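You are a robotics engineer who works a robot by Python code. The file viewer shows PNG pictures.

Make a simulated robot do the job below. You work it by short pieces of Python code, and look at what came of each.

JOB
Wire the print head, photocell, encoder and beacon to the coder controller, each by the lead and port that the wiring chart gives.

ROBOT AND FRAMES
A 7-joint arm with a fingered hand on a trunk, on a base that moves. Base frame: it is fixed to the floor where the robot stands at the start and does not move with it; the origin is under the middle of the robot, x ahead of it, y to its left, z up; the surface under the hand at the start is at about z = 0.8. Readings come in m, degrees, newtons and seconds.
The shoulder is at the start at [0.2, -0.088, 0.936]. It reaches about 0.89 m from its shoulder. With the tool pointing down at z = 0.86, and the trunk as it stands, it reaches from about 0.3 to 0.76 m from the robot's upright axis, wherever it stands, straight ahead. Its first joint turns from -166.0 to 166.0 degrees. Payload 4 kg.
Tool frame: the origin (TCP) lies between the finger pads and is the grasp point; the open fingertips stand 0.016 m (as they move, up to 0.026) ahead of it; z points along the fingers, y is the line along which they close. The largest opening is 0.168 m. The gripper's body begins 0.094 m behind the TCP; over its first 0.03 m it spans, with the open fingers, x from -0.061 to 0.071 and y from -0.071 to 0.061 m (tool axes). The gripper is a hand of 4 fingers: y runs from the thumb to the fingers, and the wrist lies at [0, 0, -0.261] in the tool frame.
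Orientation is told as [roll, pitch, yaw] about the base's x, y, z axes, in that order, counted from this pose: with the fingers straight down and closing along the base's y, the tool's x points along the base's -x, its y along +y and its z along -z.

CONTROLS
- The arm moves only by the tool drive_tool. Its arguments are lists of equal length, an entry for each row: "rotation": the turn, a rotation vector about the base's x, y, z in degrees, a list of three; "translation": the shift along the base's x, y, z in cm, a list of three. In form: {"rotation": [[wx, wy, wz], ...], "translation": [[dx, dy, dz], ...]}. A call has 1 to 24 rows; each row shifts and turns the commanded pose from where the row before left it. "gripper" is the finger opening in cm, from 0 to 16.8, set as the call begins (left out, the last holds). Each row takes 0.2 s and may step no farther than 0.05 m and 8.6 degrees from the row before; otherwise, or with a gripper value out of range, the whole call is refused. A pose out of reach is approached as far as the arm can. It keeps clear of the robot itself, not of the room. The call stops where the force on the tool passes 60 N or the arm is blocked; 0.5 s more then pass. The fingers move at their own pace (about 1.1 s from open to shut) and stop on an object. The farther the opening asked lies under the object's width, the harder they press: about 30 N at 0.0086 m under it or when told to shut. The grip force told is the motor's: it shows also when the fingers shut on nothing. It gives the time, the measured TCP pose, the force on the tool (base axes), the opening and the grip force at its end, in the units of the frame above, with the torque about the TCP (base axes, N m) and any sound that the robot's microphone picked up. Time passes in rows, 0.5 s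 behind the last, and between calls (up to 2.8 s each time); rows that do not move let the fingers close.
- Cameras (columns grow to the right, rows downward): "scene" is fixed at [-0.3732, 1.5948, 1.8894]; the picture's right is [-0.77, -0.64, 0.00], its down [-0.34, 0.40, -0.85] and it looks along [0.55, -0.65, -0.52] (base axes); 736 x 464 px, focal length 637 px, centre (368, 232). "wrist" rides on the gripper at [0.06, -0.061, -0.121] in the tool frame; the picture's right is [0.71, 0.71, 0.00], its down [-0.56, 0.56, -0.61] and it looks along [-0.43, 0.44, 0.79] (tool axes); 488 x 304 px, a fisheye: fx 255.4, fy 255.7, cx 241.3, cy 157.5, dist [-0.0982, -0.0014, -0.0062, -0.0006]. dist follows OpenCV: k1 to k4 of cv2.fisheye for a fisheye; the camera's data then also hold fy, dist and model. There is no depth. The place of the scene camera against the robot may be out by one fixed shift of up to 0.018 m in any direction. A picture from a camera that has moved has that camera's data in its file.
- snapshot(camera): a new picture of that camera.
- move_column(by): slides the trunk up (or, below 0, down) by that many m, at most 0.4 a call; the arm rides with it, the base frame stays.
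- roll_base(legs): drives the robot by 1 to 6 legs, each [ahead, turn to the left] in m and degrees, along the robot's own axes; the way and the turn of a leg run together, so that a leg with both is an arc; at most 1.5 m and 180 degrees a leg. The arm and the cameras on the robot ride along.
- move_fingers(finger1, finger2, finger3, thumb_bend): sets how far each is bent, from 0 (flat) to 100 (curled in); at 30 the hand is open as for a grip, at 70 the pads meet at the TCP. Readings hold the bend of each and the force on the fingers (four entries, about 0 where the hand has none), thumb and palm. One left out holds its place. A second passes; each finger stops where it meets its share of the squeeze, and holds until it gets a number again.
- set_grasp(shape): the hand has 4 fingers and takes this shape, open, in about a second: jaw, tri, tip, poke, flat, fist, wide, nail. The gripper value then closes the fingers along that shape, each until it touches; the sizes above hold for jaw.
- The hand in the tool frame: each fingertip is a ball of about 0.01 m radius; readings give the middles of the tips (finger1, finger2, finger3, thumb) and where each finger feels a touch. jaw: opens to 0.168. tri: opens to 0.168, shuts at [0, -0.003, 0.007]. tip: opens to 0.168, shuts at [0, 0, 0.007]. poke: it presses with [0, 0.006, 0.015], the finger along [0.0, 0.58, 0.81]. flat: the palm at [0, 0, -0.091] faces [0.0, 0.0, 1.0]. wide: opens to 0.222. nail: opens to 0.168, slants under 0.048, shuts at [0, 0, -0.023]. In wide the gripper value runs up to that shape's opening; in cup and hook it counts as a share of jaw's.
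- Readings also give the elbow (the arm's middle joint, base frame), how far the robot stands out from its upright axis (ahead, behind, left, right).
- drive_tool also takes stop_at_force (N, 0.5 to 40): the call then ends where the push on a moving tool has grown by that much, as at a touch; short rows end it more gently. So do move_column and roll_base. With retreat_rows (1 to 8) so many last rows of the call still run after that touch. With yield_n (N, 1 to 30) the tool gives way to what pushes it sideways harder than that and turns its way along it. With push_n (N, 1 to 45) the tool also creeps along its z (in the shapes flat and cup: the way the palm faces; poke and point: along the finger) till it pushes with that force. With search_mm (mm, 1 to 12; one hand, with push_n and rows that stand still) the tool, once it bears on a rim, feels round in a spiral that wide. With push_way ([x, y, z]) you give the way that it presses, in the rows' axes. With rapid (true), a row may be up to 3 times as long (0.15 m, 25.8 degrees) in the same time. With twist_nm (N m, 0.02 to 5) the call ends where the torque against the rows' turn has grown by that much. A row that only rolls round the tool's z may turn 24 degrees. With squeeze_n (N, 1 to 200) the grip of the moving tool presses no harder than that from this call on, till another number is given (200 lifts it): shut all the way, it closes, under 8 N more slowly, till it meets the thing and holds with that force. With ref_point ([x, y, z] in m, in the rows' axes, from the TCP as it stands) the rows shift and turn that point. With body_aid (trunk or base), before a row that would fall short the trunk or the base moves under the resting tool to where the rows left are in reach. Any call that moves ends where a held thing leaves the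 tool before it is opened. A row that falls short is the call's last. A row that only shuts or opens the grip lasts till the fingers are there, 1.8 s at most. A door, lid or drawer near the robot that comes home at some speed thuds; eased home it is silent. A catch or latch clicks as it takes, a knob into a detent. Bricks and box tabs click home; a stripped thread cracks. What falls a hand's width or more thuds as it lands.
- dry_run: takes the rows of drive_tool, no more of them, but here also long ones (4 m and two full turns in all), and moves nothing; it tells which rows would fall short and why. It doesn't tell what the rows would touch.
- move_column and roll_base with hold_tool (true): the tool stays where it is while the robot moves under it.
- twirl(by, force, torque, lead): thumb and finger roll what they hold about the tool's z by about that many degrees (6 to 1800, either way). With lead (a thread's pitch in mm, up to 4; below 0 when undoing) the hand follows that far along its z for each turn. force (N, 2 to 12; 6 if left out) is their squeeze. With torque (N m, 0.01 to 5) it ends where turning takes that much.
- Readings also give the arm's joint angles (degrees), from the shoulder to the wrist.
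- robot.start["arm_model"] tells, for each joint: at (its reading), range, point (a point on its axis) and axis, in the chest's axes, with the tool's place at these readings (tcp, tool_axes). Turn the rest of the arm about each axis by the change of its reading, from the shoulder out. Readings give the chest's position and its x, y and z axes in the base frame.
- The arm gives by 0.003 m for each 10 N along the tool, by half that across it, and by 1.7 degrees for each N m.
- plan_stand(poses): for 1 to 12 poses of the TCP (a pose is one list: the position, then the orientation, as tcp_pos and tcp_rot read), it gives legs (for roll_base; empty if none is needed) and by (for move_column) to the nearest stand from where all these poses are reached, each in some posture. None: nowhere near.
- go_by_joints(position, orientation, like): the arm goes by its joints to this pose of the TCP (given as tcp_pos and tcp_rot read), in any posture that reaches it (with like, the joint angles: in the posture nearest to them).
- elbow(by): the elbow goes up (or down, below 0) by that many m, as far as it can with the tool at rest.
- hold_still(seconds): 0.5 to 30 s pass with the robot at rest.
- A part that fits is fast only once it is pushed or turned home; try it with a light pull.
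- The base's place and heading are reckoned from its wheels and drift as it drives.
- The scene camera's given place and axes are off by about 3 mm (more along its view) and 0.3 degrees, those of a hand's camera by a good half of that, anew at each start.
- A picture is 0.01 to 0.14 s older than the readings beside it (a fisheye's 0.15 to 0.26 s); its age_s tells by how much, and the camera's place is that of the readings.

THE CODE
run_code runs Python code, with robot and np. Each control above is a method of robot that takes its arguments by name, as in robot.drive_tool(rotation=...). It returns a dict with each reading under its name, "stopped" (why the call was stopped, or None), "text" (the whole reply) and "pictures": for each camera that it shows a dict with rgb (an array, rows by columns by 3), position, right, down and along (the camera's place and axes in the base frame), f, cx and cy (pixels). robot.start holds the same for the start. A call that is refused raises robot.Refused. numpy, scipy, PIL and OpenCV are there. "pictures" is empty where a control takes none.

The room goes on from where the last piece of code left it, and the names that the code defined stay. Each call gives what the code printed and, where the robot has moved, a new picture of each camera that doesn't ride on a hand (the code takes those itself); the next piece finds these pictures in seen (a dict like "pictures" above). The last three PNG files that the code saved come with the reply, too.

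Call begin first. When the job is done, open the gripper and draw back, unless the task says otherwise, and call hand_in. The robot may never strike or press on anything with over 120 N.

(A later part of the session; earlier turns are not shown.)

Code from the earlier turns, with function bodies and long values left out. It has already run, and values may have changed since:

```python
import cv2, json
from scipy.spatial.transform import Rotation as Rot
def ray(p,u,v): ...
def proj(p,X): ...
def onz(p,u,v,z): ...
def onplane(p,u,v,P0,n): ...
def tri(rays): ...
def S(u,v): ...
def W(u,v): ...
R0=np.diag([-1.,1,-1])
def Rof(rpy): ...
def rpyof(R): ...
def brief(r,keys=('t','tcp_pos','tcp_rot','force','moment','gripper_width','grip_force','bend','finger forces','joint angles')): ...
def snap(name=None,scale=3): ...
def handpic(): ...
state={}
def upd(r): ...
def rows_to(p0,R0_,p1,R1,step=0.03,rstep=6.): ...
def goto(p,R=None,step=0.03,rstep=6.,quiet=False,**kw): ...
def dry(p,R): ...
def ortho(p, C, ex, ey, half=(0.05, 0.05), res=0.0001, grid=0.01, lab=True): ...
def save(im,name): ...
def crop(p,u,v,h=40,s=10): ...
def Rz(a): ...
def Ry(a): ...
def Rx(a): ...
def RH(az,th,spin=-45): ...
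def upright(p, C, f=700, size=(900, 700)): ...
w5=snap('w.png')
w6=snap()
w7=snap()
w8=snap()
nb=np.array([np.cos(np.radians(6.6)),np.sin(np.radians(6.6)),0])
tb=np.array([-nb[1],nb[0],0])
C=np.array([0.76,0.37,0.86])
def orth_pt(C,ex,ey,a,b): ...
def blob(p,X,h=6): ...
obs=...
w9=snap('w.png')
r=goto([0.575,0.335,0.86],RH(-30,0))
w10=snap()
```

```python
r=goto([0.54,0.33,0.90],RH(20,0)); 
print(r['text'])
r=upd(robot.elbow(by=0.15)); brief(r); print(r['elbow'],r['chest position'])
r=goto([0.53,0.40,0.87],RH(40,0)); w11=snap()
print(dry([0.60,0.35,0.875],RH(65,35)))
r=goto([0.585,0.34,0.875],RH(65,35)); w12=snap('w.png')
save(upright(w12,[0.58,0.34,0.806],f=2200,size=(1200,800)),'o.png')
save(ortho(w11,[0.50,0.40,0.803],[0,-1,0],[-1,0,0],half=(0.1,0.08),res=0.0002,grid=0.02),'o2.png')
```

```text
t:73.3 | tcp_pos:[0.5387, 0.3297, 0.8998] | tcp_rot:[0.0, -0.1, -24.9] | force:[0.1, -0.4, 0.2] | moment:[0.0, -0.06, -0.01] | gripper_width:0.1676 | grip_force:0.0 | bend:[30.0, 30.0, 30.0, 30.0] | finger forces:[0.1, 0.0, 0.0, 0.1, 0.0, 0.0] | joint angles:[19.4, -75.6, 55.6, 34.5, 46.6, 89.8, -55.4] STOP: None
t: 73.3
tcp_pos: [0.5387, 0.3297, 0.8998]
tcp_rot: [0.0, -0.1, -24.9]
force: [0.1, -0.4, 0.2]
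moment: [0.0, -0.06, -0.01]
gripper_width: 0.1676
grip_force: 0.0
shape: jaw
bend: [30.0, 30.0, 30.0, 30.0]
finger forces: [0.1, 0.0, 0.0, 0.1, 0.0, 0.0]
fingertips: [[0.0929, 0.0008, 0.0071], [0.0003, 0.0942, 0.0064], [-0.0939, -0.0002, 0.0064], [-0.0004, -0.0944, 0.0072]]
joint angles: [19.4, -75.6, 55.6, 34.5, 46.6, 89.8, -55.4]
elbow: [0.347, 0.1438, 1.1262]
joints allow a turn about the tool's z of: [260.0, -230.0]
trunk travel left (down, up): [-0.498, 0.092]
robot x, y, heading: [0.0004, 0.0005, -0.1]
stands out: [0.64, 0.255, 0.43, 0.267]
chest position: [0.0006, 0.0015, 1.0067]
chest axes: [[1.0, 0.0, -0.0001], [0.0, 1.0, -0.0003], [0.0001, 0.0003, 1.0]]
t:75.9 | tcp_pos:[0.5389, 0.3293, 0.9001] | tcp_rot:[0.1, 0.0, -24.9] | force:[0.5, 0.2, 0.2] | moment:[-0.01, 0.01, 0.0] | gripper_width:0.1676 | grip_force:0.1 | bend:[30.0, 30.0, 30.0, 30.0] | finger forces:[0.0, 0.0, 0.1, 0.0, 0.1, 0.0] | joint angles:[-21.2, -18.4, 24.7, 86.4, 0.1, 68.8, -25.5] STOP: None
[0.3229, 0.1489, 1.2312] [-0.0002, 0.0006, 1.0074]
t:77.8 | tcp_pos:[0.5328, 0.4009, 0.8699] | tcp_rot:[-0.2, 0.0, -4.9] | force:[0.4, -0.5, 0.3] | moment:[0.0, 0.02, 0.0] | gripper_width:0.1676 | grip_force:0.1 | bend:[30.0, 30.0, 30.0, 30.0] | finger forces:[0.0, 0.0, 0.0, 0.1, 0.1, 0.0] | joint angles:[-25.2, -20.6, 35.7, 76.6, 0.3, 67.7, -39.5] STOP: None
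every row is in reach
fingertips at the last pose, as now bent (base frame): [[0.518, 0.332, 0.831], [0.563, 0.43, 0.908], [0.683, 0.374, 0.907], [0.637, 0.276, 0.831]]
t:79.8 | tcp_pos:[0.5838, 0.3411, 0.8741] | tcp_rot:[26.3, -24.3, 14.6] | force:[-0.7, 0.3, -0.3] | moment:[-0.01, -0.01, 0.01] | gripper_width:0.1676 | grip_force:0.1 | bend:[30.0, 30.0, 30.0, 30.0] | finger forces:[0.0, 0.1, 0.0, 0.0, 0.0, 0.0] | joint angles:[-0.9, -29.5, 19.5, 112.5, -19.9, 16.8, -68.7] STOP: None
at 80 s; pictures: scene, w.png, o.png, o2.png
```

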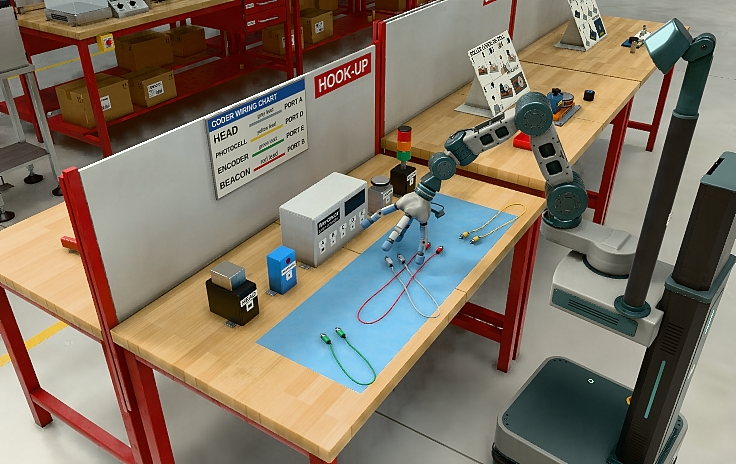

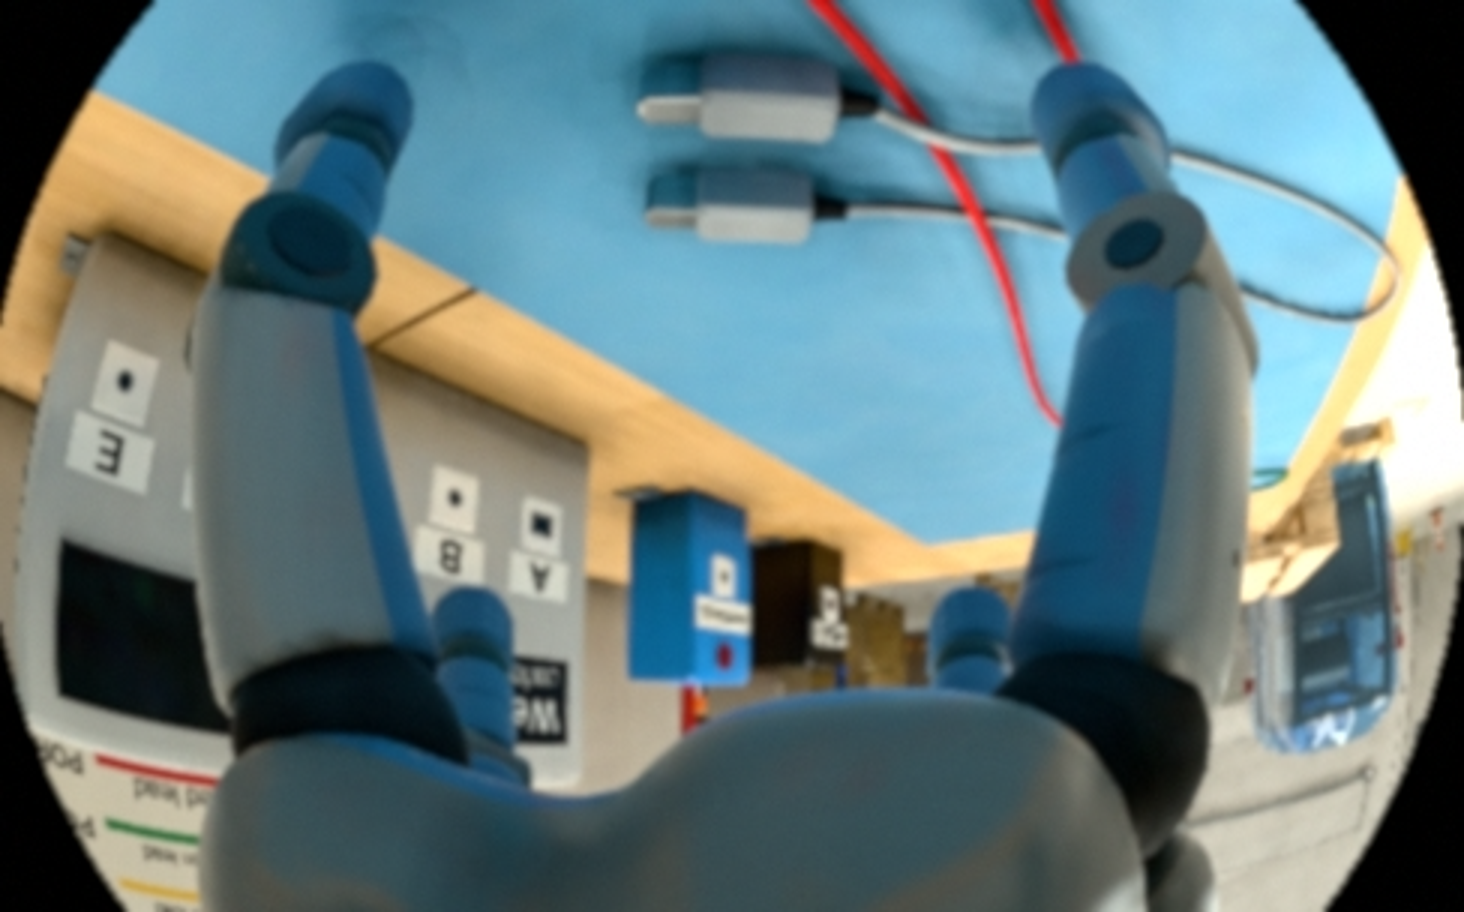

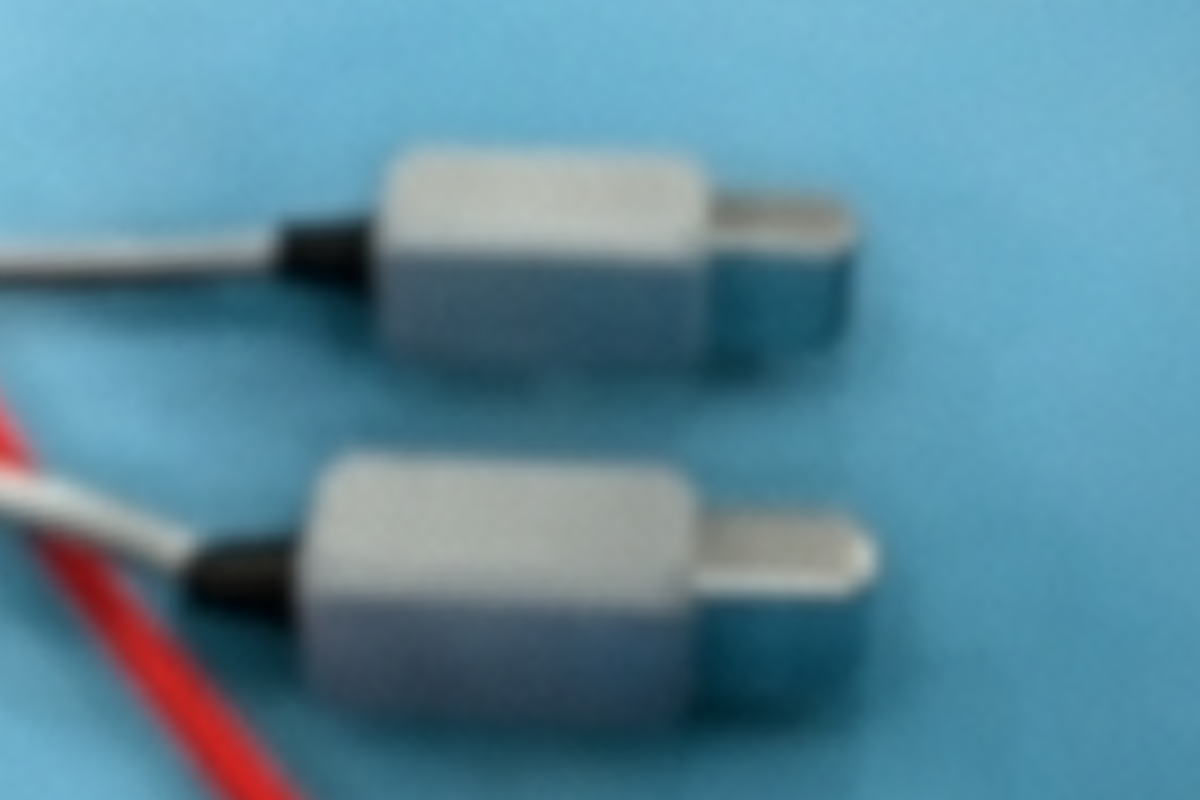

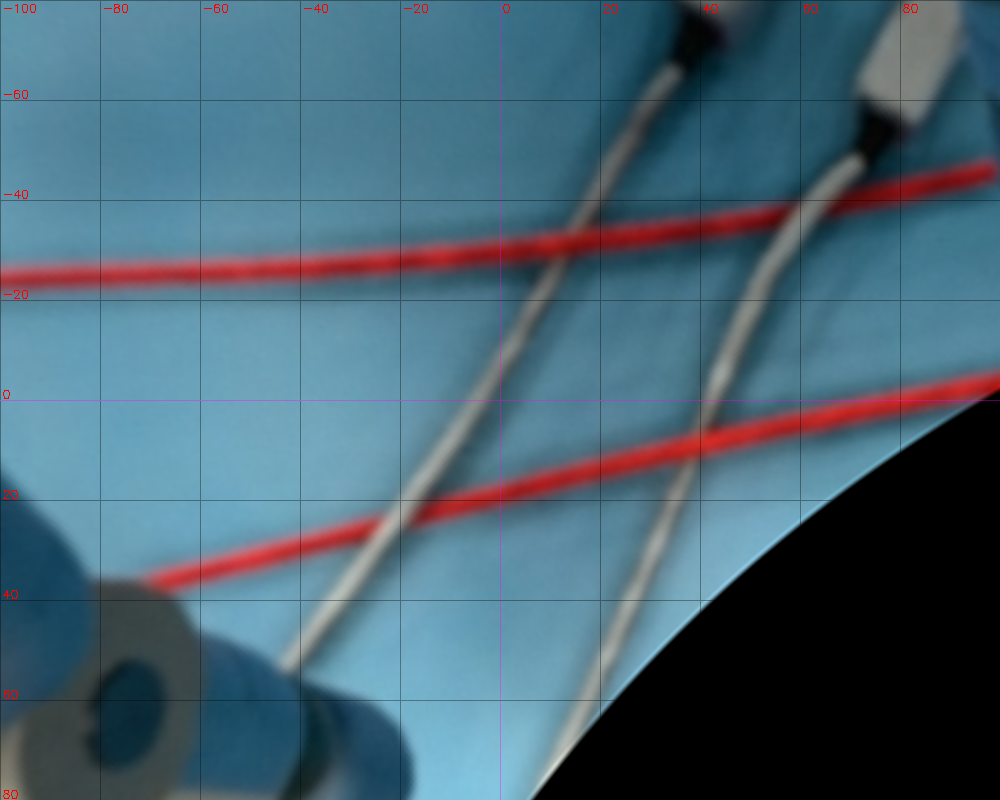

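```python
goto([0.585,0.34,0.90],RH(65,35),gripper=5)
az=63
d=np.array([np.cos(np.radians(az)),np.sin(np.radians(az)),0])
P=np.array([0.572,0.318,0.0])+d*0.025; P[2]=0.885
print(dry(P,RH(az,56)))
r=goto(P,RH(az,56),stop_at_force=4)
print(r['elbow'],r['chest position'])
w13=snap('w.png'); print(w13['position'])
save(upright(w13,[0.58,0.33,0.806],f=2200,size=(1200,800)),'o.png')
```

```text
t:81.1 | tcp_pos:[0.5835, 0.3397, 0.8998] | tcp_rot:[26.7, -23.4, 14.0] | force:[0.5, 0.4, -0.1] | moment:[0.0, 0.03, 0.02] | gripper_width:0.0838 | grip_force:0.0 | bend:[49.0, 47.0, 48.0, 52.0] | finger forces:[0.0, 0.0, 0.1, 0.0, 0.0, 0.1] | joint angles:[-0.9, -28.9, 16.9, 110.4, -20.9, 21.6, -66.4] STOP: None
every row is in reach
fingertips at the last pose, as now bent (base frame): [[0.549, 0.343, 0.854], [0.563, 0.379, 0.913], [0.627, 0.346, 0.912], [0.606, 0.316, 0.858]]
t:82.7 | tcp_pos:[0.5848, 0.3391, 0.8861] | tcp_rot:[46.2, -36.1, 2.1] | force:[0.8, -1.1, 0.0] | moment:[0.03, 0.01, -0.01] | gripper_width:0.0501 | grip_force:0.0 | bend:[58.0, 58.0, 58.0, 58.0] | finger forces:[0.1, 0.0, 0.0, 0.0, 0.0, 0.0] | joint angles:[7.1, -32.7, 21.7, 126.1, -31.2, -15.2, -77.2] STOP: None
[0.3399, 0.0347, 1.2467] [0.0, 0.0005, 1.0154]
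[0.5171 0.207  0.8824]
at 83 s; pictures: scene, w.png, o.png
```

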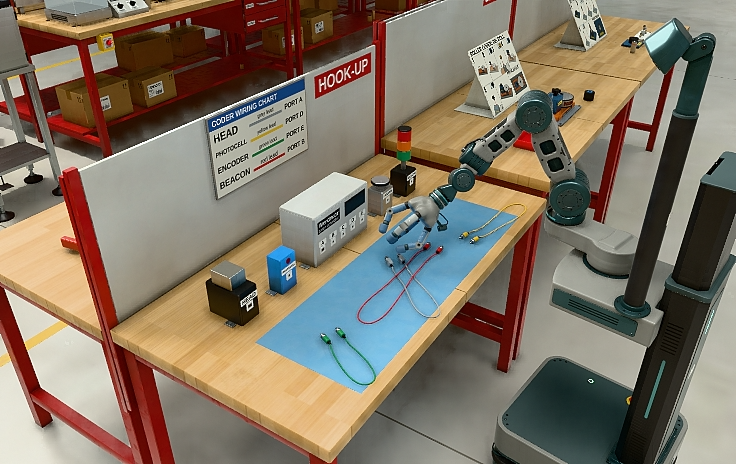

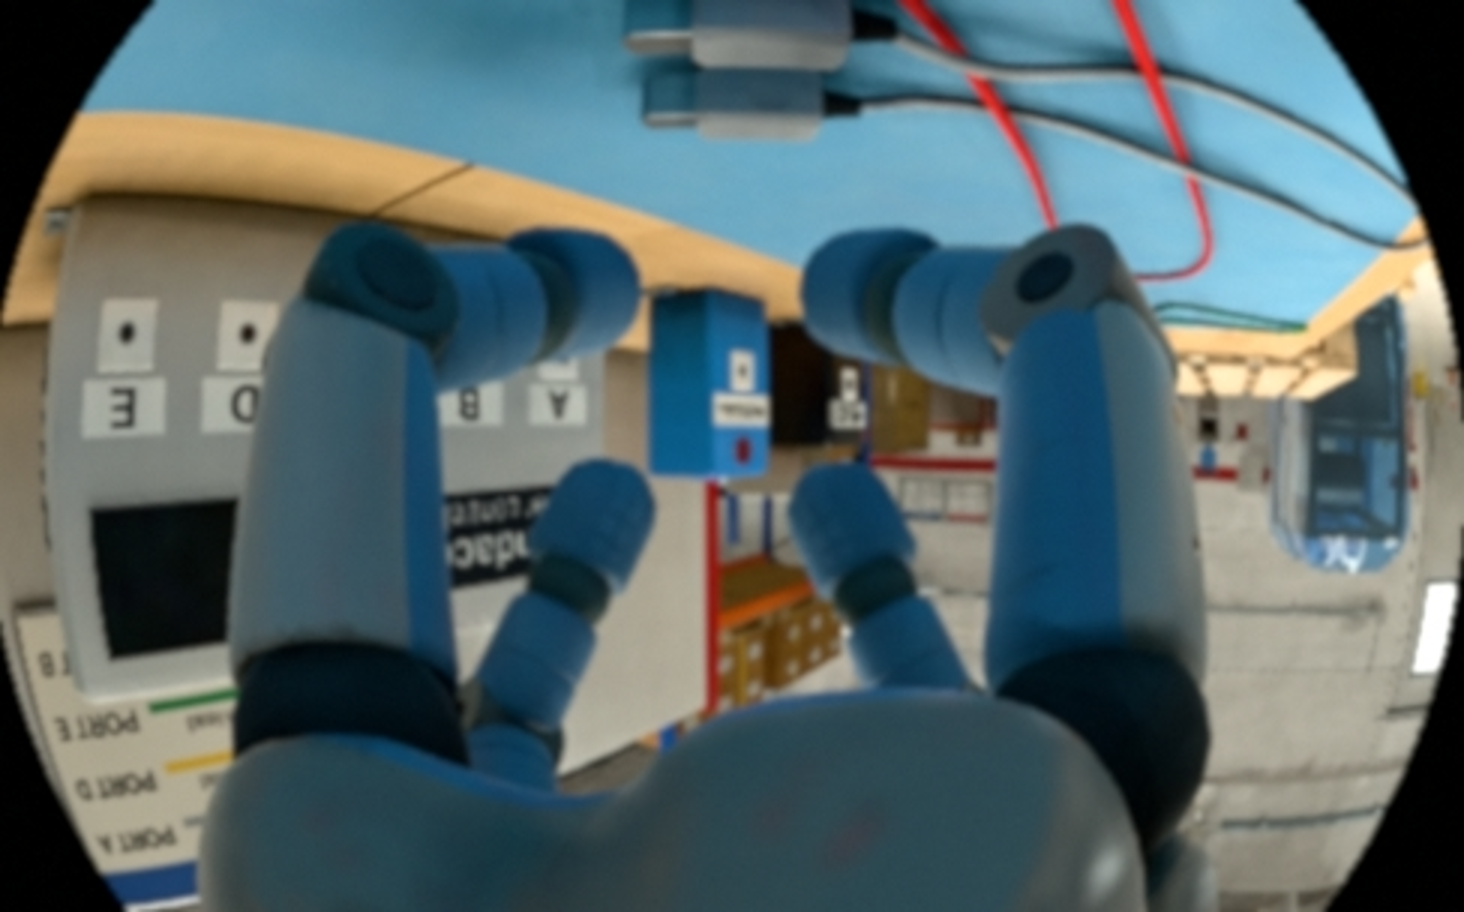

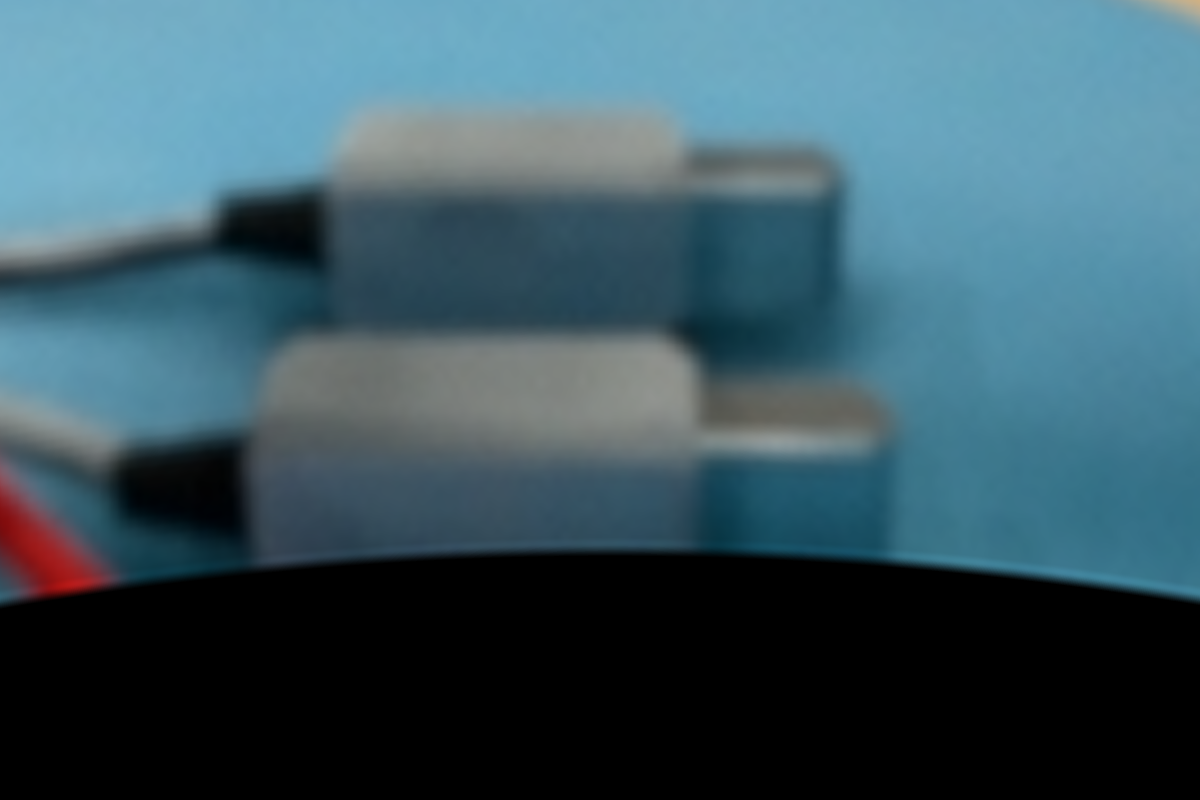

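```python
goto([0.56,0.30,0.98],RH(40,45))
r=goto([0.58,0.20,1.0],RH(6.6,45),gripper=12)
def mf(**kw):
    r=upd(robot.move_fingers(**kw)); return r
def fpr(r): print(r['bend'],r['finger forces'],np.array(r['fingertips']).round(4).tolist(),r['gripper_width'],r['grip_force'])
def scenecrop(X,h=50,s=5):
    p=robot.snapshot(camera='scene')['pictures']['scene']; u,v=proj(p,X); return crop(p,u,v,h,s)
fpr(mf(finger1=45,finger2=100,finger3=45,thumb_bend=45))
fpr(upd(robot.hold_still(seconds=1)))
fpr(mf(finger3=85))
fpr(upd(robot.hold_still(seconds=1)))
fpr(mf(finger1=61,thumb_bend=61))
fpr(mf(finger1=64,thumb_bend=64))
a=snap(); s1=scenecrop(state['p']+[-0.03,0,0.03],h=45,s=7)
fpr(mf(finger1=45,thumb_bend=45))
fpr(mf(finger3=45))
fpr(mf(finger2=45))
fpr(mf(finger3=100));fpr(upd(robot.hold_still(seconds=1)))
fpr(mf(finger1=85));fpr(upd(robot.hold_still(seconds=1)))
fpr(mf(finger2=66,thumb_bend=66))
b=snap(); s2=scenecrop(state['p']+[-0.03,0,0.03],h=45,s=7)
save(np.hstack([s1,s2]),'s.png')
save(cv2.resize(np.vstack([a['rgb'],b['rgb']]),None,fx=2.2,fy=2.2,interpolation=cv2.INTER_CUBIC),'w.png')
```

```text
t:84.2 | tcp_pos:[0.5599, 0.2994, 0.979] | tcp_rot:[35.4, -29.8, -14.9] | force:[0.9, -0.6, -0.4] | moment:[0.03, 0.02, 0.04] | gripper_width:0.0501 | grip_force:0.0 | bend:[58.0, 58.0, 58.0, 58.0] | finger forces:[0.1, 0.0, 0.0, 0.0, 0.0, 0.0] | joint angles:[-7.7, -31.2, -10.9, 131.7, -0.9, 14.1, -45.4] STOP: None
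t:85.9 | tcp_pos:[0.5799, 0.199, 1.0008] | tcp_rot:[35.4, -30.0, -48.0] | force:[-0.4, 0.9, 0.2] | moment:[-0.01, 0.01, 0.01] | gripper_width:0.1207 | grip_force:0.0 | bend:[41.0, 41.0, 41.0, 41.0] | finger forces:[0.0, 0.0, 0.0, 0.1, 0.0, 0.1] | joint angles:[-18.5, -25.6, -18.7, 134.9, 27.6, 22.6, -28.0] STOP: None
[45.0, 66.0, 45.0, 45.0] [0.0, 0.0, 0.1, 0.0, 0.0, 0.0] [[0.0629, 0.0002, 0.006], [-0.0001, 0.0215, 0.0007], [-0.0618, 0.0007, 0.0067], [0.0001, -0.0628, 0.0074]] 0.0737 0.0
[45.0, 88.0, 45.0, 45.0] [0.0, 0.0, 0.1, 0.1, 0.1, 0.0] [[0.0629, 0.0002, 0.006], [0.0005, -0.0157, -0.0288], [-0.0618, 0.0007, 0.0067], [0.0001, -0.0628, 0.0074]] 0.0737 0.1
[45.0, 100.0, 71.0, 45.0] [0.0, 0.1, 0.1, 0.0, 0.0, 0.0] [[0.0629, 0.0002, 0.006], [0.0001, -0.0235, -0.0517], [-0.0113, -0.0005, -0.0029], [0.0001, -0.0628, 0.0074]] 0.0737 0.0
[45.0, 100.0, 85.0, 45.0] [0.1, 0.1, 0.0, 0.0, 0.0, 0.0] [[0.0629, 0.0002, 0.006], [0.0001, -0.0235, -0.0517], [0.0148, -0.0001, -0.0182], [0.0001, -0.0628, 0.0074]] 0.0737 0.1
[60.0, 100.0, 85.0, 61.0] [0.0, 0.1, 0.1, 0.1, 0.0, 0.0] [[0.0305, 0.0, 0.0076], [0.0001, -0.0235, -0.0517], [0.0148, -0.0001, -0.0182], [0.0001, -0.0281, 0.0069]] 0.0265 0.1
[64.0, 100.0, 85.0, 64.0] [0.1, 0.0, 0.0, 0.2, 0.0, 0.0] [[0.0222, -0.0003, 0.0072], [0.0001, -0.0235, -0.0517], [0.0148, -0.0001, -0.0182], [-0.0002, -0.0216, 0.0068]] 0.0166 0.1
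[47.0, 100.0, 85.0, 45.0] [0.0, 0.1, 0.0, 0.0, 0.1, 0.0] [[0.0578, -0.0001, 0.0067], [0.0001, -0.0235, -0.0517], [0.0148, -0.0001, -0.0182], [-0.0003, -0.0618, 0.0067]] 0.0702 0.1
[45.0, 100.0, 64.0, 45.0] [0.0, 0.0, 0.0, 0.0, 0.0, 0.0] [[0.0617, -0.0003, 0.0072], [0.0001, -0.0235, -0.0517], [-0.0245, -0.0001, 0.0065], [-0.0003, -0.0618, 0.0067]] 0.0728 0.0
[45.0, 76.0, 45.0, 45.0] [0.0, 0.0, 0.0, 0.1, 0.1, 0.0] [[0.0617, -0.0003, 0.0072], [0.0001, 0.0054, -0.0104], [-0.0618, -0.0003, 0.0068], [-0.0003, -0.0618, 0.0067]] 0.0728 0.1
[45.0, 46.0, 72.0, 45.0] [0.0, 0.0, 0.0, 0.0, 0.0, 0.1] [[0.0617, -0.0003, 0.0072], [0.0001, 0.0607, 0.0074], [-0.011, 0.0001, -0.0048], [-0.0003, -0.0618, 0.0067]] 0.0728 0.1
[45.0, 45.0, 93.0, 45.0] [0.0, 0.0, 0.0, 0.0, 0.0, 0.0] [[0.0617, -0.0003, 0.0072], [0.0, 0.0618, 0.0067], [0.0213, -0.0001, -0.0385], [-0.0003, -0.0618, 0.0067]] 0.0728 0.0
[71.0, 45.0, 100.0, 45.0] [0.0, 0.1, 0.1, 0.0, 0.1, 0.0] [[0.0127, 0.0005, -0.0035], [0.0, 0.0618, 0.0067], [0.025, -0.0007, -0.052], [-0.0003, -0.0618, 0.0067]] 0.0491 0.0
[83.0, 45.0, 100.0, 45.0] [0.2, 0.0, 0.0, 0.0, 0.1, 0.0] [[-0.0124, 0.0003, -0.0172], [0.0, 0.0618, 0.0067], [0.0218, 0.0004, -0.0533], [-0.0003, -0.0618, 0.0067]] 0.0526 0.2
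[83.0, 60.0, 100.0, 66.0] [0.0, 0.0, 0.0, 0.1, 0.1, 0.1] [[-0.0124, 0.0003, -0.0172], [0.0003, 0.03, 0.0087], [0.0218, 0.0004, -0.0533], [0.0001, -0.0187, 0.0058]] 0.0172 0.1
at 102 s; pictures: scene, s.png, w.png
```

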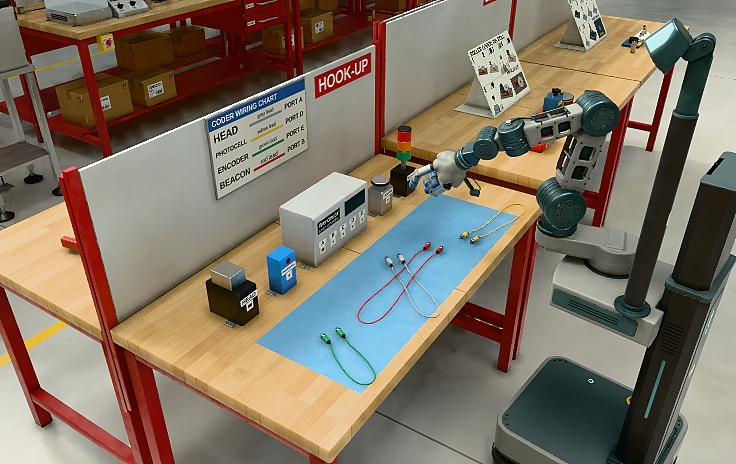

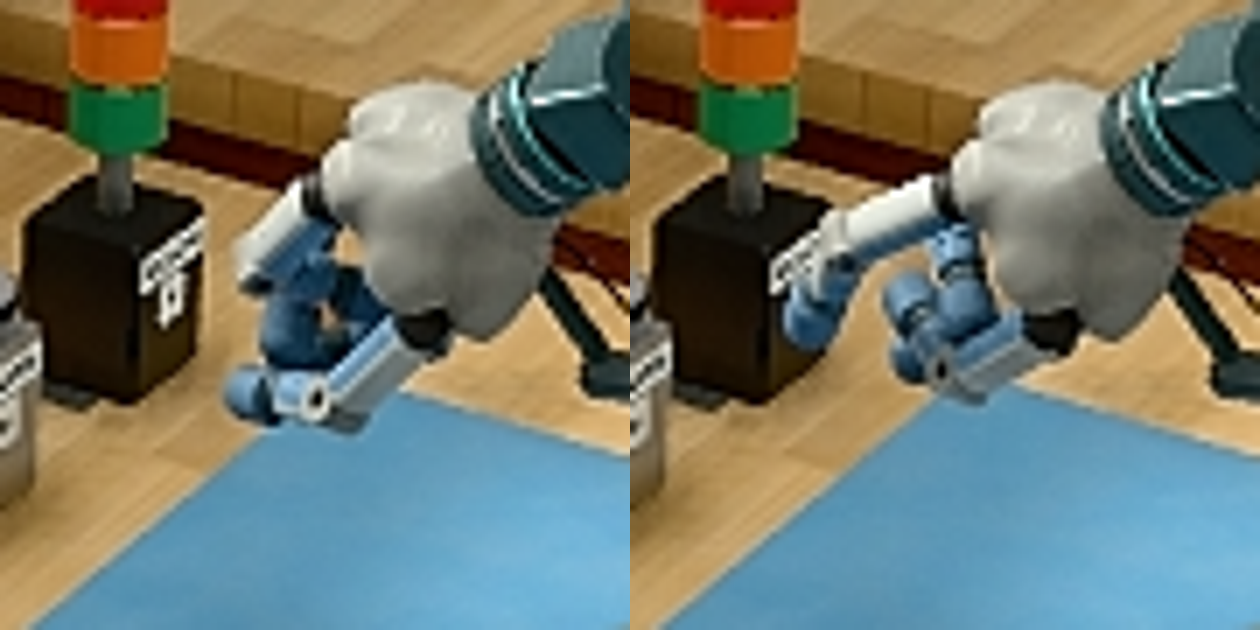

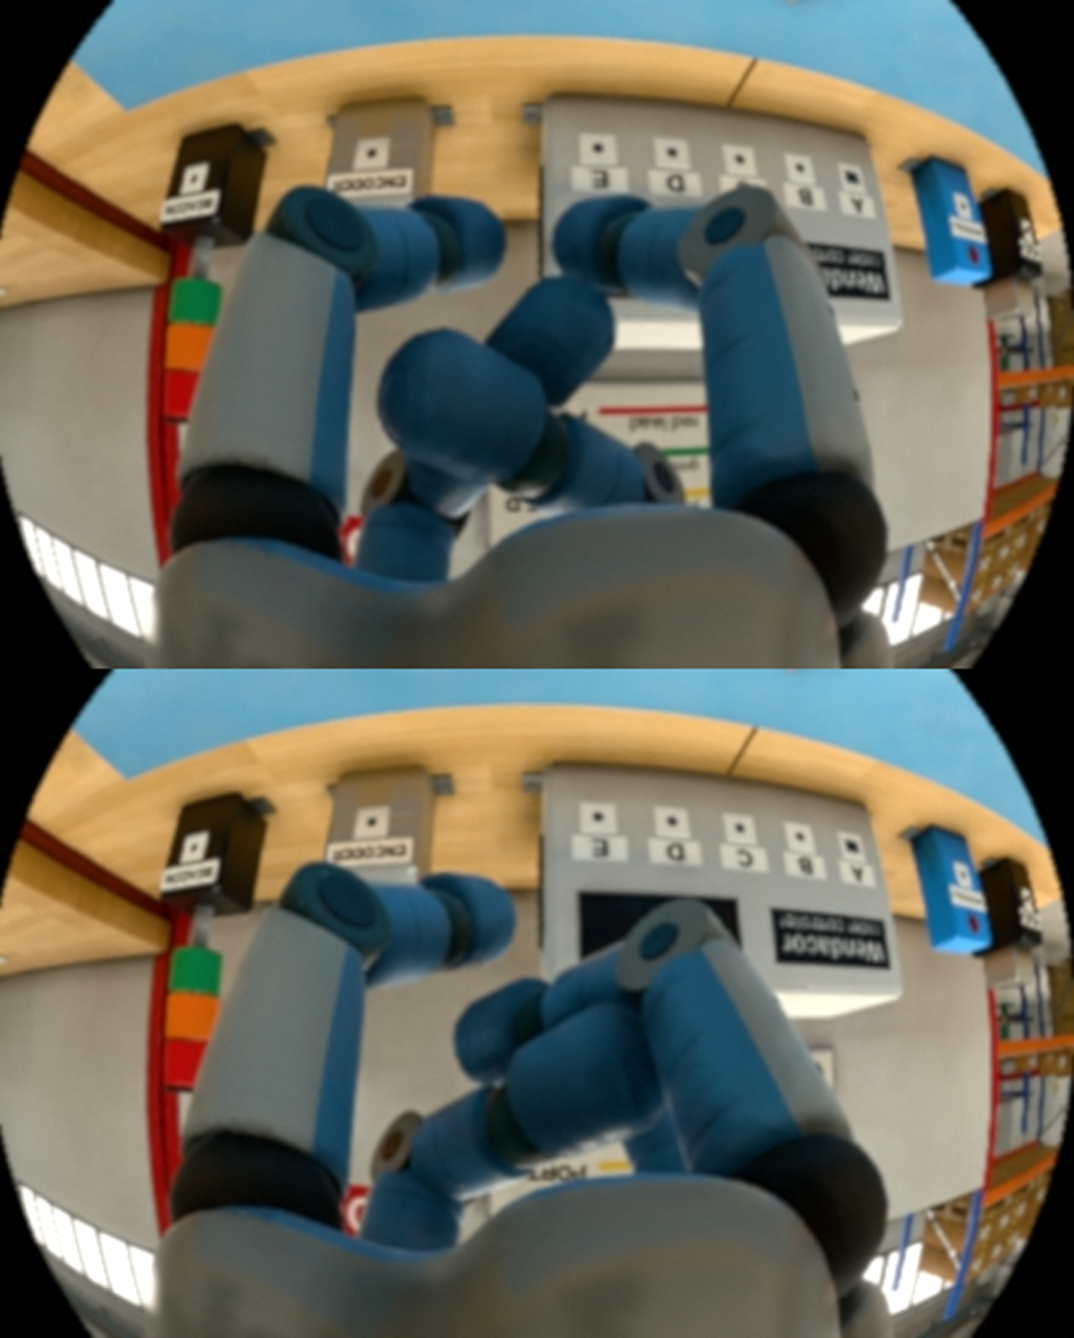

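```python
mf(finger2=45,thumb_bend=45); mf(finger1=45); robot.hold_still(seconds=1); mf(finger3=45); robot.hold_still(seconds=1.5)
upd(robot.set_grasp(shape='jaw'))
r=goto([0.45,0.1,1.10],RH(20,0))
print(r['stands out'],r['elbow'])
r=upd(robot.roll_base(legs=[[0,96.6]])); brief(r); print(r['robot x, y, heading'])
if not r['stopped']:
    r=upd(robot.roll_base(legs=[[0.28,0],[0,-90]])); brief(r); print(r['robot x, y, heading'],r['chest position'])
```

```text
t:112.0 | tcp_pos:[0.4502, 0.1022, 1.1015] | tcp_rot:[-0.1, -0.4, -25.0] | force:[0.2, 0.2, -0.3] | moment:[0.01, 0.01, 0.01] | gripper_width:0.1677 | grip_force:0.1 | bend:[30.0, 30.0, 30.0, 30.0] | finger forces:[0.0, 0.0, 0.0, 0.0, 0.0, 0.0] | joint angles:[-28.1, 22.7, -14.8, 95.1, -0.9, 99.4, -58.8] STOP: None
[0.55, 0.255, 0.267, 0.267] [0.1729, 0.0748, 1.2769]
t:116.3 | tcp_pos:[-0.168, 0.4315, 1.1013] | tcp_rot:[-0.2, -0.4, 73.6] | force:[0.5, -0.6, 0.3] | moment:[-0.01, -0.01, 0.0] | gripper_width:0.1677 | grip_force:0.1 | bend:[30.0, 30.0, 30.0, 30.0] | finger forces:[0.0, 0.1, 0.0, 0.1, 0.1, 0.0] | joint angles:[-28.1, 22.7, -14.7, 95.0, -1.3, 99.5, -58.3] STOP: None
[-0.0018, 0.0013, 98.4]
t:122.0 | tcp_pos:[0.3934, 0.4299, 1.1011] | tcp_rot:[0.0, -0.3, -18.4] | force:[0.3, -0.2, -0.2] | moment:[0.02, 0.0, 0.01] | gripper_width:0.1677 | grip_force:0.2 | bend:[30.0, 30.0, 30.0, 30.0] | finger forces:[0.0, 0.1, 0.1, 0.1, 0.0, 0.1] | joint angles:[-28.0, 22.6, -14.7, 94.9, -1.0, 99.5, -58.6] STOP: None
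[-0.044, 0.2772, 6.5] [-0.043, 0.2766, 1.0164]
at 122 s; pictures: scene
```

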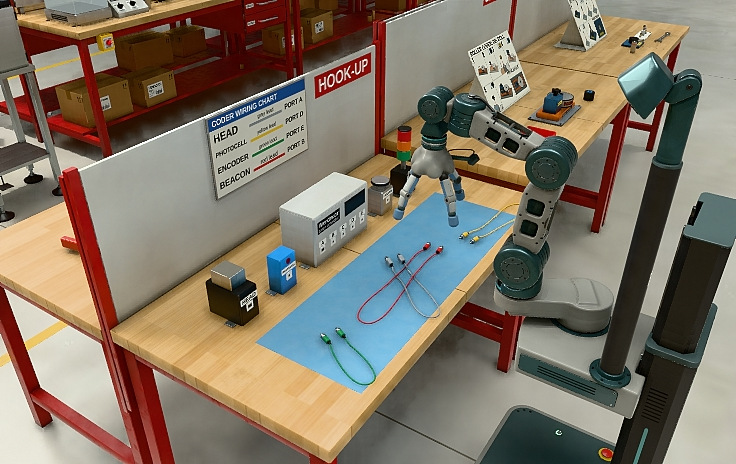

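```python
def B(u,v,z): return u*nb+v*tb+np.array([0,0,z])
def toB(X): X=np.asarray(X); return np.array([X@nb,X@tb,X[2]])
def snapr():
    p=snap(); p['tp']=state['p'].copy(); p['tR']=state['R'].copy(); return p
def settle(s=0.5): return upd(robot.hold_still(seconds=s))
views=[]
plan=[(0.60,0.62,0.98,6.6,30),(0.66,0.69,0.90,6.6,40),(0.66,0.60,0.90,20,35),(0.66,0.52,0.90,6.6,42),(0.66,0.40,0.90,6.6,42),(0.65,0.30,0.93,-10,25),(0.66,0.22,0.90,6.6,42),(0.66,0.10,0.90,15,35),(0.66,0.02,0.90,6.6,42),(0.66,-0.12,0.90,6.6,42),(0.64,-0.06,0.94,-10,25)]
for u,v,z,az,th in plan:
    t=dry(B(u,v,z),RH(az,th))
    if not t.startswith('every'): print(u,v,t); continue
    r=goto(B(u,v,z),RH(az,th),quiet=True)
    r=settle(); print(toB(state['p']),r['force'],r['joint angles'],r['elbow'])
    views.append(snapr())
save(np.vstack([np.hstack([views[i+3*j]['rgb'][::-1,::-1] if i+3*j<len(views) else 0*views[0]['rgb'] for i in range(3)]) for j in range(4)]),'v.png')
```

```text
[0.5997 0.6201 0.9797] [0.2, 0.2, 0.4] [-65.7, 33.3, 19.0, 87.6, 22.5, 45.2, -32.7] [0.1592, 0.5196, 1.249]
[0.6609 0.6906 0.9015] [-0.1, -0.7, 0.4] [-65.6, 26.8, 38.3, 79.4, 26.6, 26.5, -25.8] [0.2025, 0.5782, 1.1982]
[0.6585 0.5993 0.8975] [0.5, 0.3, 0.8] [-60.8, 40.0, 25.8, 96.7, 4.6, 22.5, -40.5] [0.2084, 0.5068, 1.2376]
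[0.6611 0.52   0.8999] [0.1, 0.2, -0.4] [-62.9, 46.5, 21.2, 107.9, 10.9, 9.8, -34.2] [0.1946, 0.4903, 1.2475]
[0.66   0.4019 0.9022] [-0.7, 0.5, -0.1] [-52.4, 54.4, 13.9, 118.3, -1.2, 5.9, -46.4] [0.1996, 0.4338, 1.263]
[0.6489 0.2985 0.9308] [0.6, -0.1, -0.5] [-41.4, 49.9, 14.7, 101.5, 4.4, 38.8, -40.6] [0.2301, 0.4033, 1.2604]
[0.6608 0.2205 0.9005] [-0.1, -0.3, 0.7] [-34.3, 65.9, 15.4, 117.3, -20.6, 9.2, -65.9] [0.2374, 0.348, 1.2592]
[0.6591 0.0999 0.8991] [-1.0, 0.3, -0.7] [-14.8, 60.0, 24.2, 100.5, -32.2, 28.8, -76.5] [0.2815, 0.2566, 1.2383]
[0.6621 0.0192 0.8989] [-0.3, -0.4, -0.2] [-9.5, 61.9, 28.0, 98.8, -34.2, 20.6, -75.6] [0.2835, 0.2201, 1.2304]
[ 0.6581 -0.1204  0.9005] [0.3, -0.9, 0.4] [8.8, 51.8, 43.2, 73.5, -42.9, 31.1, -72.0] [0.3032, 0.112, 1.1823]
[ 0.6403 -0.06    0.9398] [-0.5, 0.5, 0.1] [-1.8, 49.3, 30.7, 76.0, -19.2, 49.6, -58.3] [0.3057, 0.1982, 1.2233]
at 143 s; pictures: scene, v.png
```

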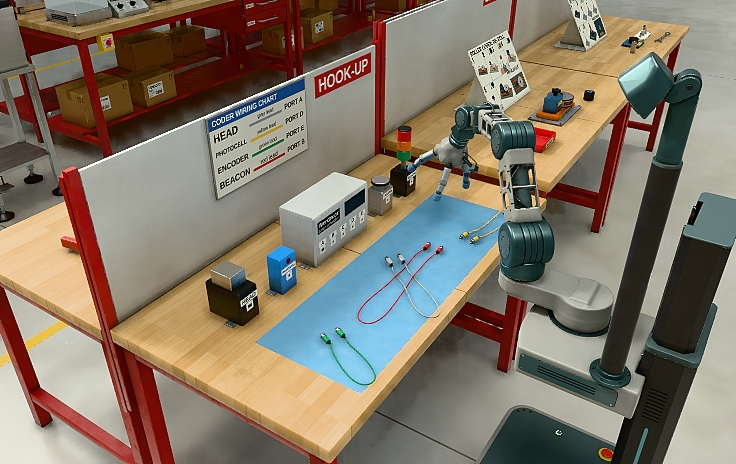

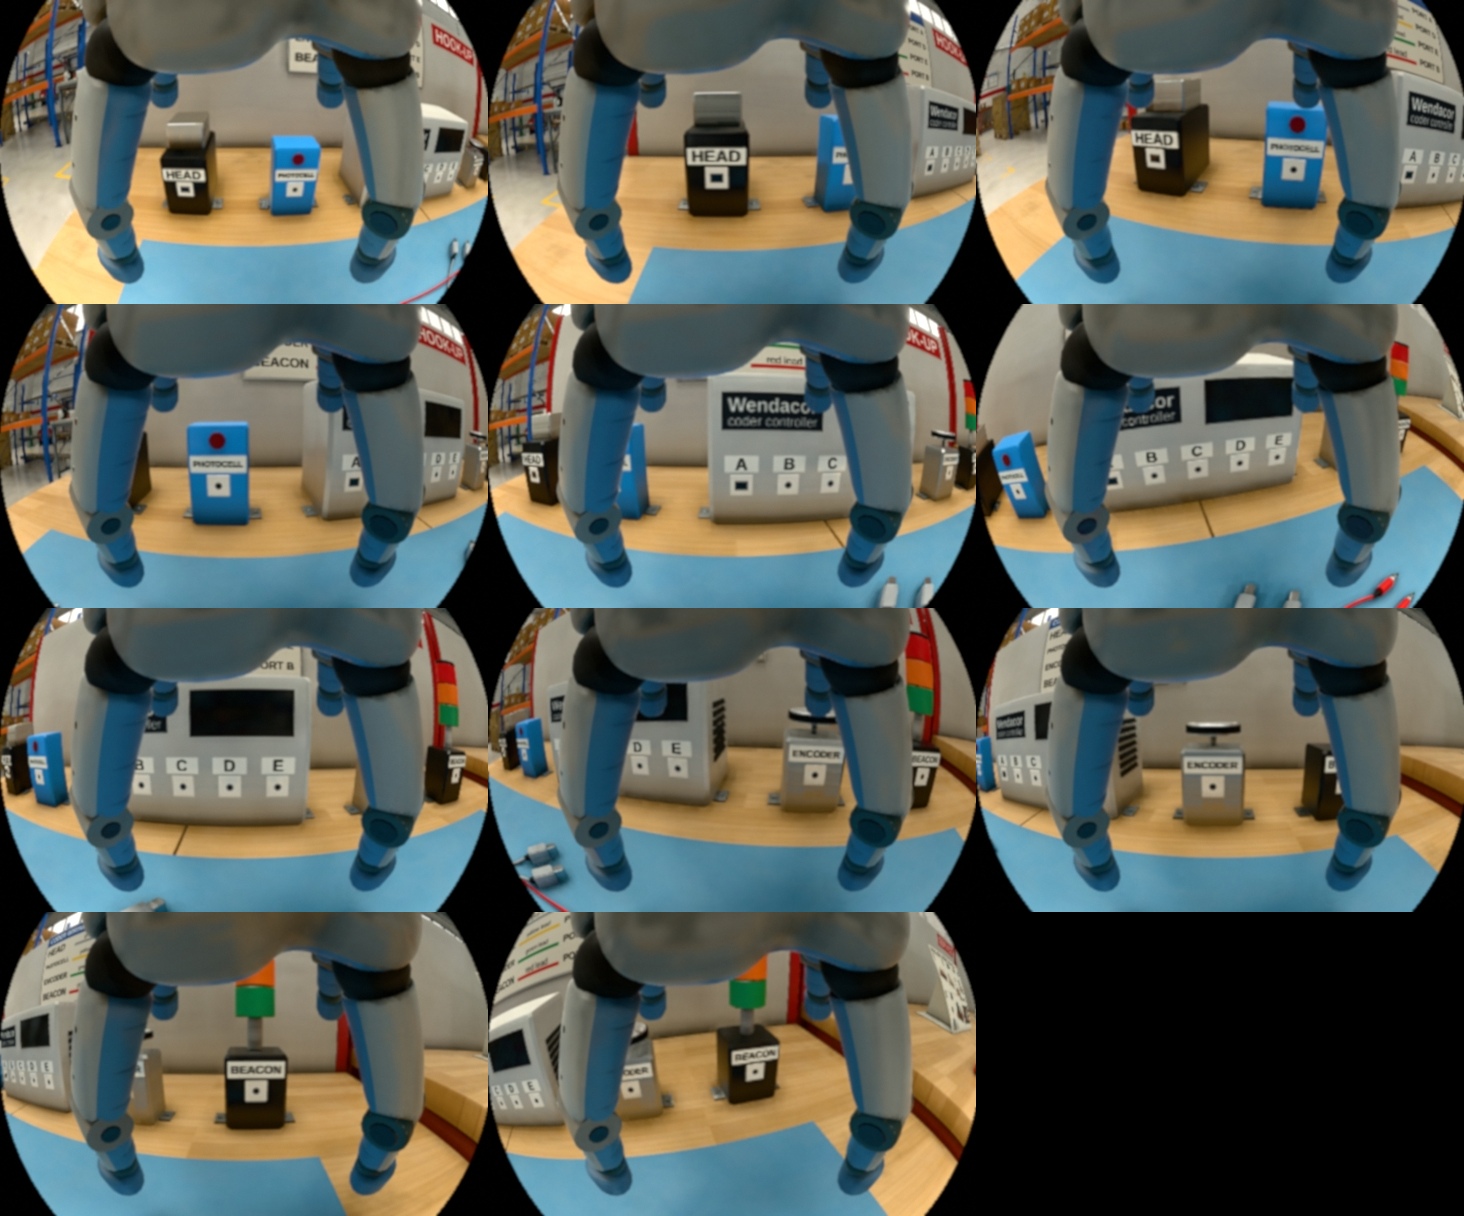

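```python
from scipy.optimize import least_squares
raw={'HEAD':[(185,189),(716,178),(1155,158)],
'PHOTO':[(295,190),(1293,170),(218,486),(1018,492)],
'A':[(1411,175),(353,482),(741,485)],
'B':[(788,485),(1153,476),(141,785),(1436,173)],
'C':[(830,483),(1198,469),(183,787)],
'D':[(1240,463),(230,787),(639,765)],
'E':[(1277,457),(278,787),(677,768)],
'ENC':[(815,775),(1212,787),(936,476)],
'BEA':[(256,1090),(755,1072),(455,775)]}
def blobuv(p,u,v,h=4):
    for it in range(3):
        u0=int(round(u));v0=int(round(v))
        g=p['rgb'][v0-h:v0+h+1,u0-h:u0+h+1].astype(float).mean(2)
        bg=np.percentile(g,80); wgt=np.clip(bg-g-0.3*(bg-g.min()),0,None)
        yy,xx=np.mgrid[-h:h+1,-h:h+1]
        u,v=u0+(wgt*xx).sum()/wgt.sum(), v0+(wgt*yy).sum()/wgt.sum()
    return u,v
OBS=[]
for k,l in raw.items():
    for X,Y in l:
        i,j=X//488,Y//304; p=views[i+3*j]
        u,v=487-(X-488*i),303-(Y-304*j)
        OBS.append((k,p,blobuv(p,u,v,6 if k in('HEAD','A') else 4)))
names=list(raw)
def corr(p,c):
    q=dict(p); M=np.array([p['right'],p['down'],p['along']]).T
    M2=M@Rot.from_rotvec(c[:3]).as_matrix()
    q['right'],q['down'],q['along']=M2.T; q['position']=p['position']+M@c[3:6]; return q
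X0=np.array([tri([ray(p,*uv) for k,p,uv in OBS if k==n])[0] for n in names])
def res(x,OBS=OBS):
    c=x[:6];P=x[6:].reshape(-1,3);out=[]
    for k,p,uv in OBS: out+=list(proj(corr(p,c),P[names.index(k)])-uv)
    return np.r_[np.array(out)/0.5,c[:3]/np.radians(0.2),c[3:]/0.002]
s=least_squares(res,np.r_[np.zeros(6),X0.ravel()],loss='soft_l1',x_scale=0.001)
print(np.degrees(s.x[:3]),s.x[3:6]); P=s.x[6:].reshape(-1,3)
for n,a,b in zip(names,X0,P): print(n,toB(a),toB(b))
print((res(s.x)[:-6]*0.5).reshape(-1,2).round(1).tolist())
# consistency of camera pose with the tcp readings
for p in views[:4]: print(p['tR'].T@(p['position']-p['tp']),p['tR'].T@p['along'],p['tR'].T@p['right'])
```

```text
[-0.0371 -0.2747 -0.1516] [ 0.0002  0.0039 -0.0014]
HEAD [0.7738 0.7089 0.8477] [0.7743 0.7076 0.8516]
PHOTO [0.7719 0.55   0.8496] [0.7732 0.5485 0.8531]
A [0.7796 0.3929 0.8471] [0.7785 0.3916 0.8518]
B [0.7777 0.3417 0.8481] [0.7772 0.34   0.8526]
C [0.7781 0.2897 0.8486] [0.7775 0.2883 0.8529]
D [0.7811 0.2376 0.8473] [0.7814 0.2362 0.8513]
E [0.7813 0.1851 0.8473] [0.7814 0.1838 0.8516]
ENC [0.8331 0.0255 0.8288] [0.8286 0.0282 0.8347]
BEA [ 0.7999 -0.1326  0.8425] [ 0.7841 -0.1319  0.8518]
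[[0.2, -0.1], [-0.1, 0.0], [-0.1, 0.0], [-0.0, -0.3], [-0.3, 0.1], [0.5, -0.0], [-0.3, 0.1], [-0.2, 0.1], [0.2, -0.4], [-0.0, 0.1], [0.4, 0.3], [-1.2, -0.1], [0.2, -0.4], [0.0, 0.4], [0.5, 0.4], [-1.0, -0.0], [0.1, -0.2], [0.1, 0.1], [-0.2, -0.8], [0.2, 0.5], [0.1, 0.0], [-0.2, -0.6], [0.1, 0.7], [7.2, 1.3], [-0.6, -1.3], [-0.3, 0.0], [-0.1, -0.0], [0.4, 0.6], [-5.5, -2.2]]
[ 0.0605 -0.0596 -0.1194] [-0.4356  0.4346  0.7883] [ 0.706   0.7083 -0.0003]
[ 0.0611 -0.0619 -0.1207] [-0.4344  0.4351  0.7888] [ 0.7068  0.7074 -0.001 ]
[ 0.0605 -0.0593 -0.121 ] [-0.4355  0.4328  0.7894] [0.7067 0.7076 0.0019]
[ 0.0597 -0.0605 -0.1219] [-0.433   0.4359  0.7891] [ 0.7085  0.7057 -0.001 ]
at 143 s; pictures: none, as the robot has not moved
```

```python
OBS2=[o for i,o in enumerate(OBS) if i not in (25-2,28)]
print([ (o[0]) for o in OBS][22:],[o[2] for o in OBS][22:])
s=least_squares(lambda x:res(x,OBS2),s.x,loss='soft_l1',x_scale=0.001)
print(np.degrees(s.x[:3]),s.x[3:6]); P=s.x[6:].reshape(-1,3)
for n,b in zip(names,P): print(n,toB(b))
print((res(s.x,OBS2)[:-6]*0.5).reshape(-1,2).round(1).tolist())
cal=s.x[:6].copy()
CT={'position':np.array([0.0604,-0.0605,-0.1208]),'along':np.mean([p['tR'].T@p['along'] for p in views],0),'right':np.mean([p['tR'].T@p['right'] for p in views],0),'down':np.mean([p['tR'].T@p['down'] for p in views],0)}
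CT['position']=np.mean([p['tR'].T@(p['position']-p['tp']) for p in views],0); print(CT)
for k in ('f','fy','cx','cy','dist','model'): CT[k]=views[0][k]
def drawsph(im,p,C,r,s,col):
    a=np.array(C)-p['position'];D=np.linalg.norm(a);a/=D
    e1=np.cross(a,[0.3,0.5,1]);e1/=np.linalg.norm(e1);e2=np.cross(a,e1)
    t=np.linspace(0,2*np.pi,60)[:,None]
    X=np.array(C)+r*D/np.sqrt(D*D-r*r)*(np.cos(t)*e1+np.sin(t)*e2)
    uv=(proj(p,X)+0.5)*s-0.5
    cv2.polylines(im,[np.round(uv).astype(np.int32)],True,col,1)
im=cv2.resize(w13['rgb'],None,fx=5,fy=5,interpolation=cv2.INTER_CUBIC)
for Cc in [[0.0345,0,0.007],[0,0.0345,0.007],[-0.0345,0,0.007],[0,-0.0345,0.007]]:
    drawsph(im,CT,Cc,0.01,5,(255,0,0)); drawsph(im,corr(CT,cal),Cc,0.01,5,(0,255,0))
im2=cv2.resize(a['rgb'] if isinstance(a,dict) else views[0]['rgb'],None,fx=5,fy=5,interpolation=cv2.INTER_CUBIC)
for Cc in [[0.0935,0,0.007],[0,0.0935,0.007],[-0.0935,0,0.007],[0,-0.0935,0.007]]:
    drawsph(im2,CT,Cc,0.01,5,(255,0,0)); drawsph(im2,corr(CT,cal),Cc,0.01,5,(0,255,0))
save(im[300:1100,700:1750],'o.png'); save(im2[50:1250,400:2050],'o2.png')
```

```text
['E', 'ENC', 'ENC', 'ENC', 'BEA', 'BEA', 'BEA'] [(np.float64(297.7138406913646), np.float64(142.88390165471964)), (np.float64(160.4997977463161), np.float64(136.2819416353655)), (np.float64(250.65420560747663), np.float64(124.65420560747664)), (np.float64(42.81679389312977), np.float64(131.25190839694656)), (np.float64(231.3603122838225), np.float64(124.39351714596305)), (np.float64(220.17083659108678), np.float64(143.682173573104)), (np.float64(38.11607749830048), np.float64(137.32061522773623))]
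[-0.0264 -0.074  -0.1994] [ 0.0005  0.0024 -0.0004]
HEAD [0.7739 0.7088 0.8502]
PHOTO [0.7732 0.55   0.8516]
A [0.7797 0.3928 0.85  ]
B [0.7779 0.3415 0.8509]
C [0.7781 0.2896 0.8513]
D [0.7815 0.2376 0.8498]
E [0.7818 0.1852 0.85  ]
ENC [0.8313 0.0305 0.8338]
BEA [ 0.7821 -0.1303  0.8508]
[[0.1, -0.1], [-0.0, -0.1], [-0.1, 0.1], [-0.1, -0.4], [-0.2, 0.1], [0.8, -0.1], [-0.3, 0.3], [-0.2, 0.2], [0.2, -0.5], [-0.0, 0.2], [0.5, 0.1], [-1.1, 0.0], [0.2, -0.3], [-0.1, 0.2], [0.4, 0.2], [-0.9, 0.1], [0.2, -0.2], [0.0, 0.1], [-0.1, -0.8], [0.1, 0.7], [0.0, 0.0], [-0.1, -0.7], [0.0, 0.9], [0.0, -0.3], [0.0, 0.4], [0.1, -0.2], [-0.1, 0.2]]
{'position': array([ 0.0607, -0.0606, -0.1205]), 'along': array([-0.4344,  0.4348,  0.7889]), 'right': array([ 0.7072,  0.7071, -0.0003]), 'down': array([-0.5579,  0.5577, -0.6146])}
at 143 s; pictures: o.png, o2.png
```

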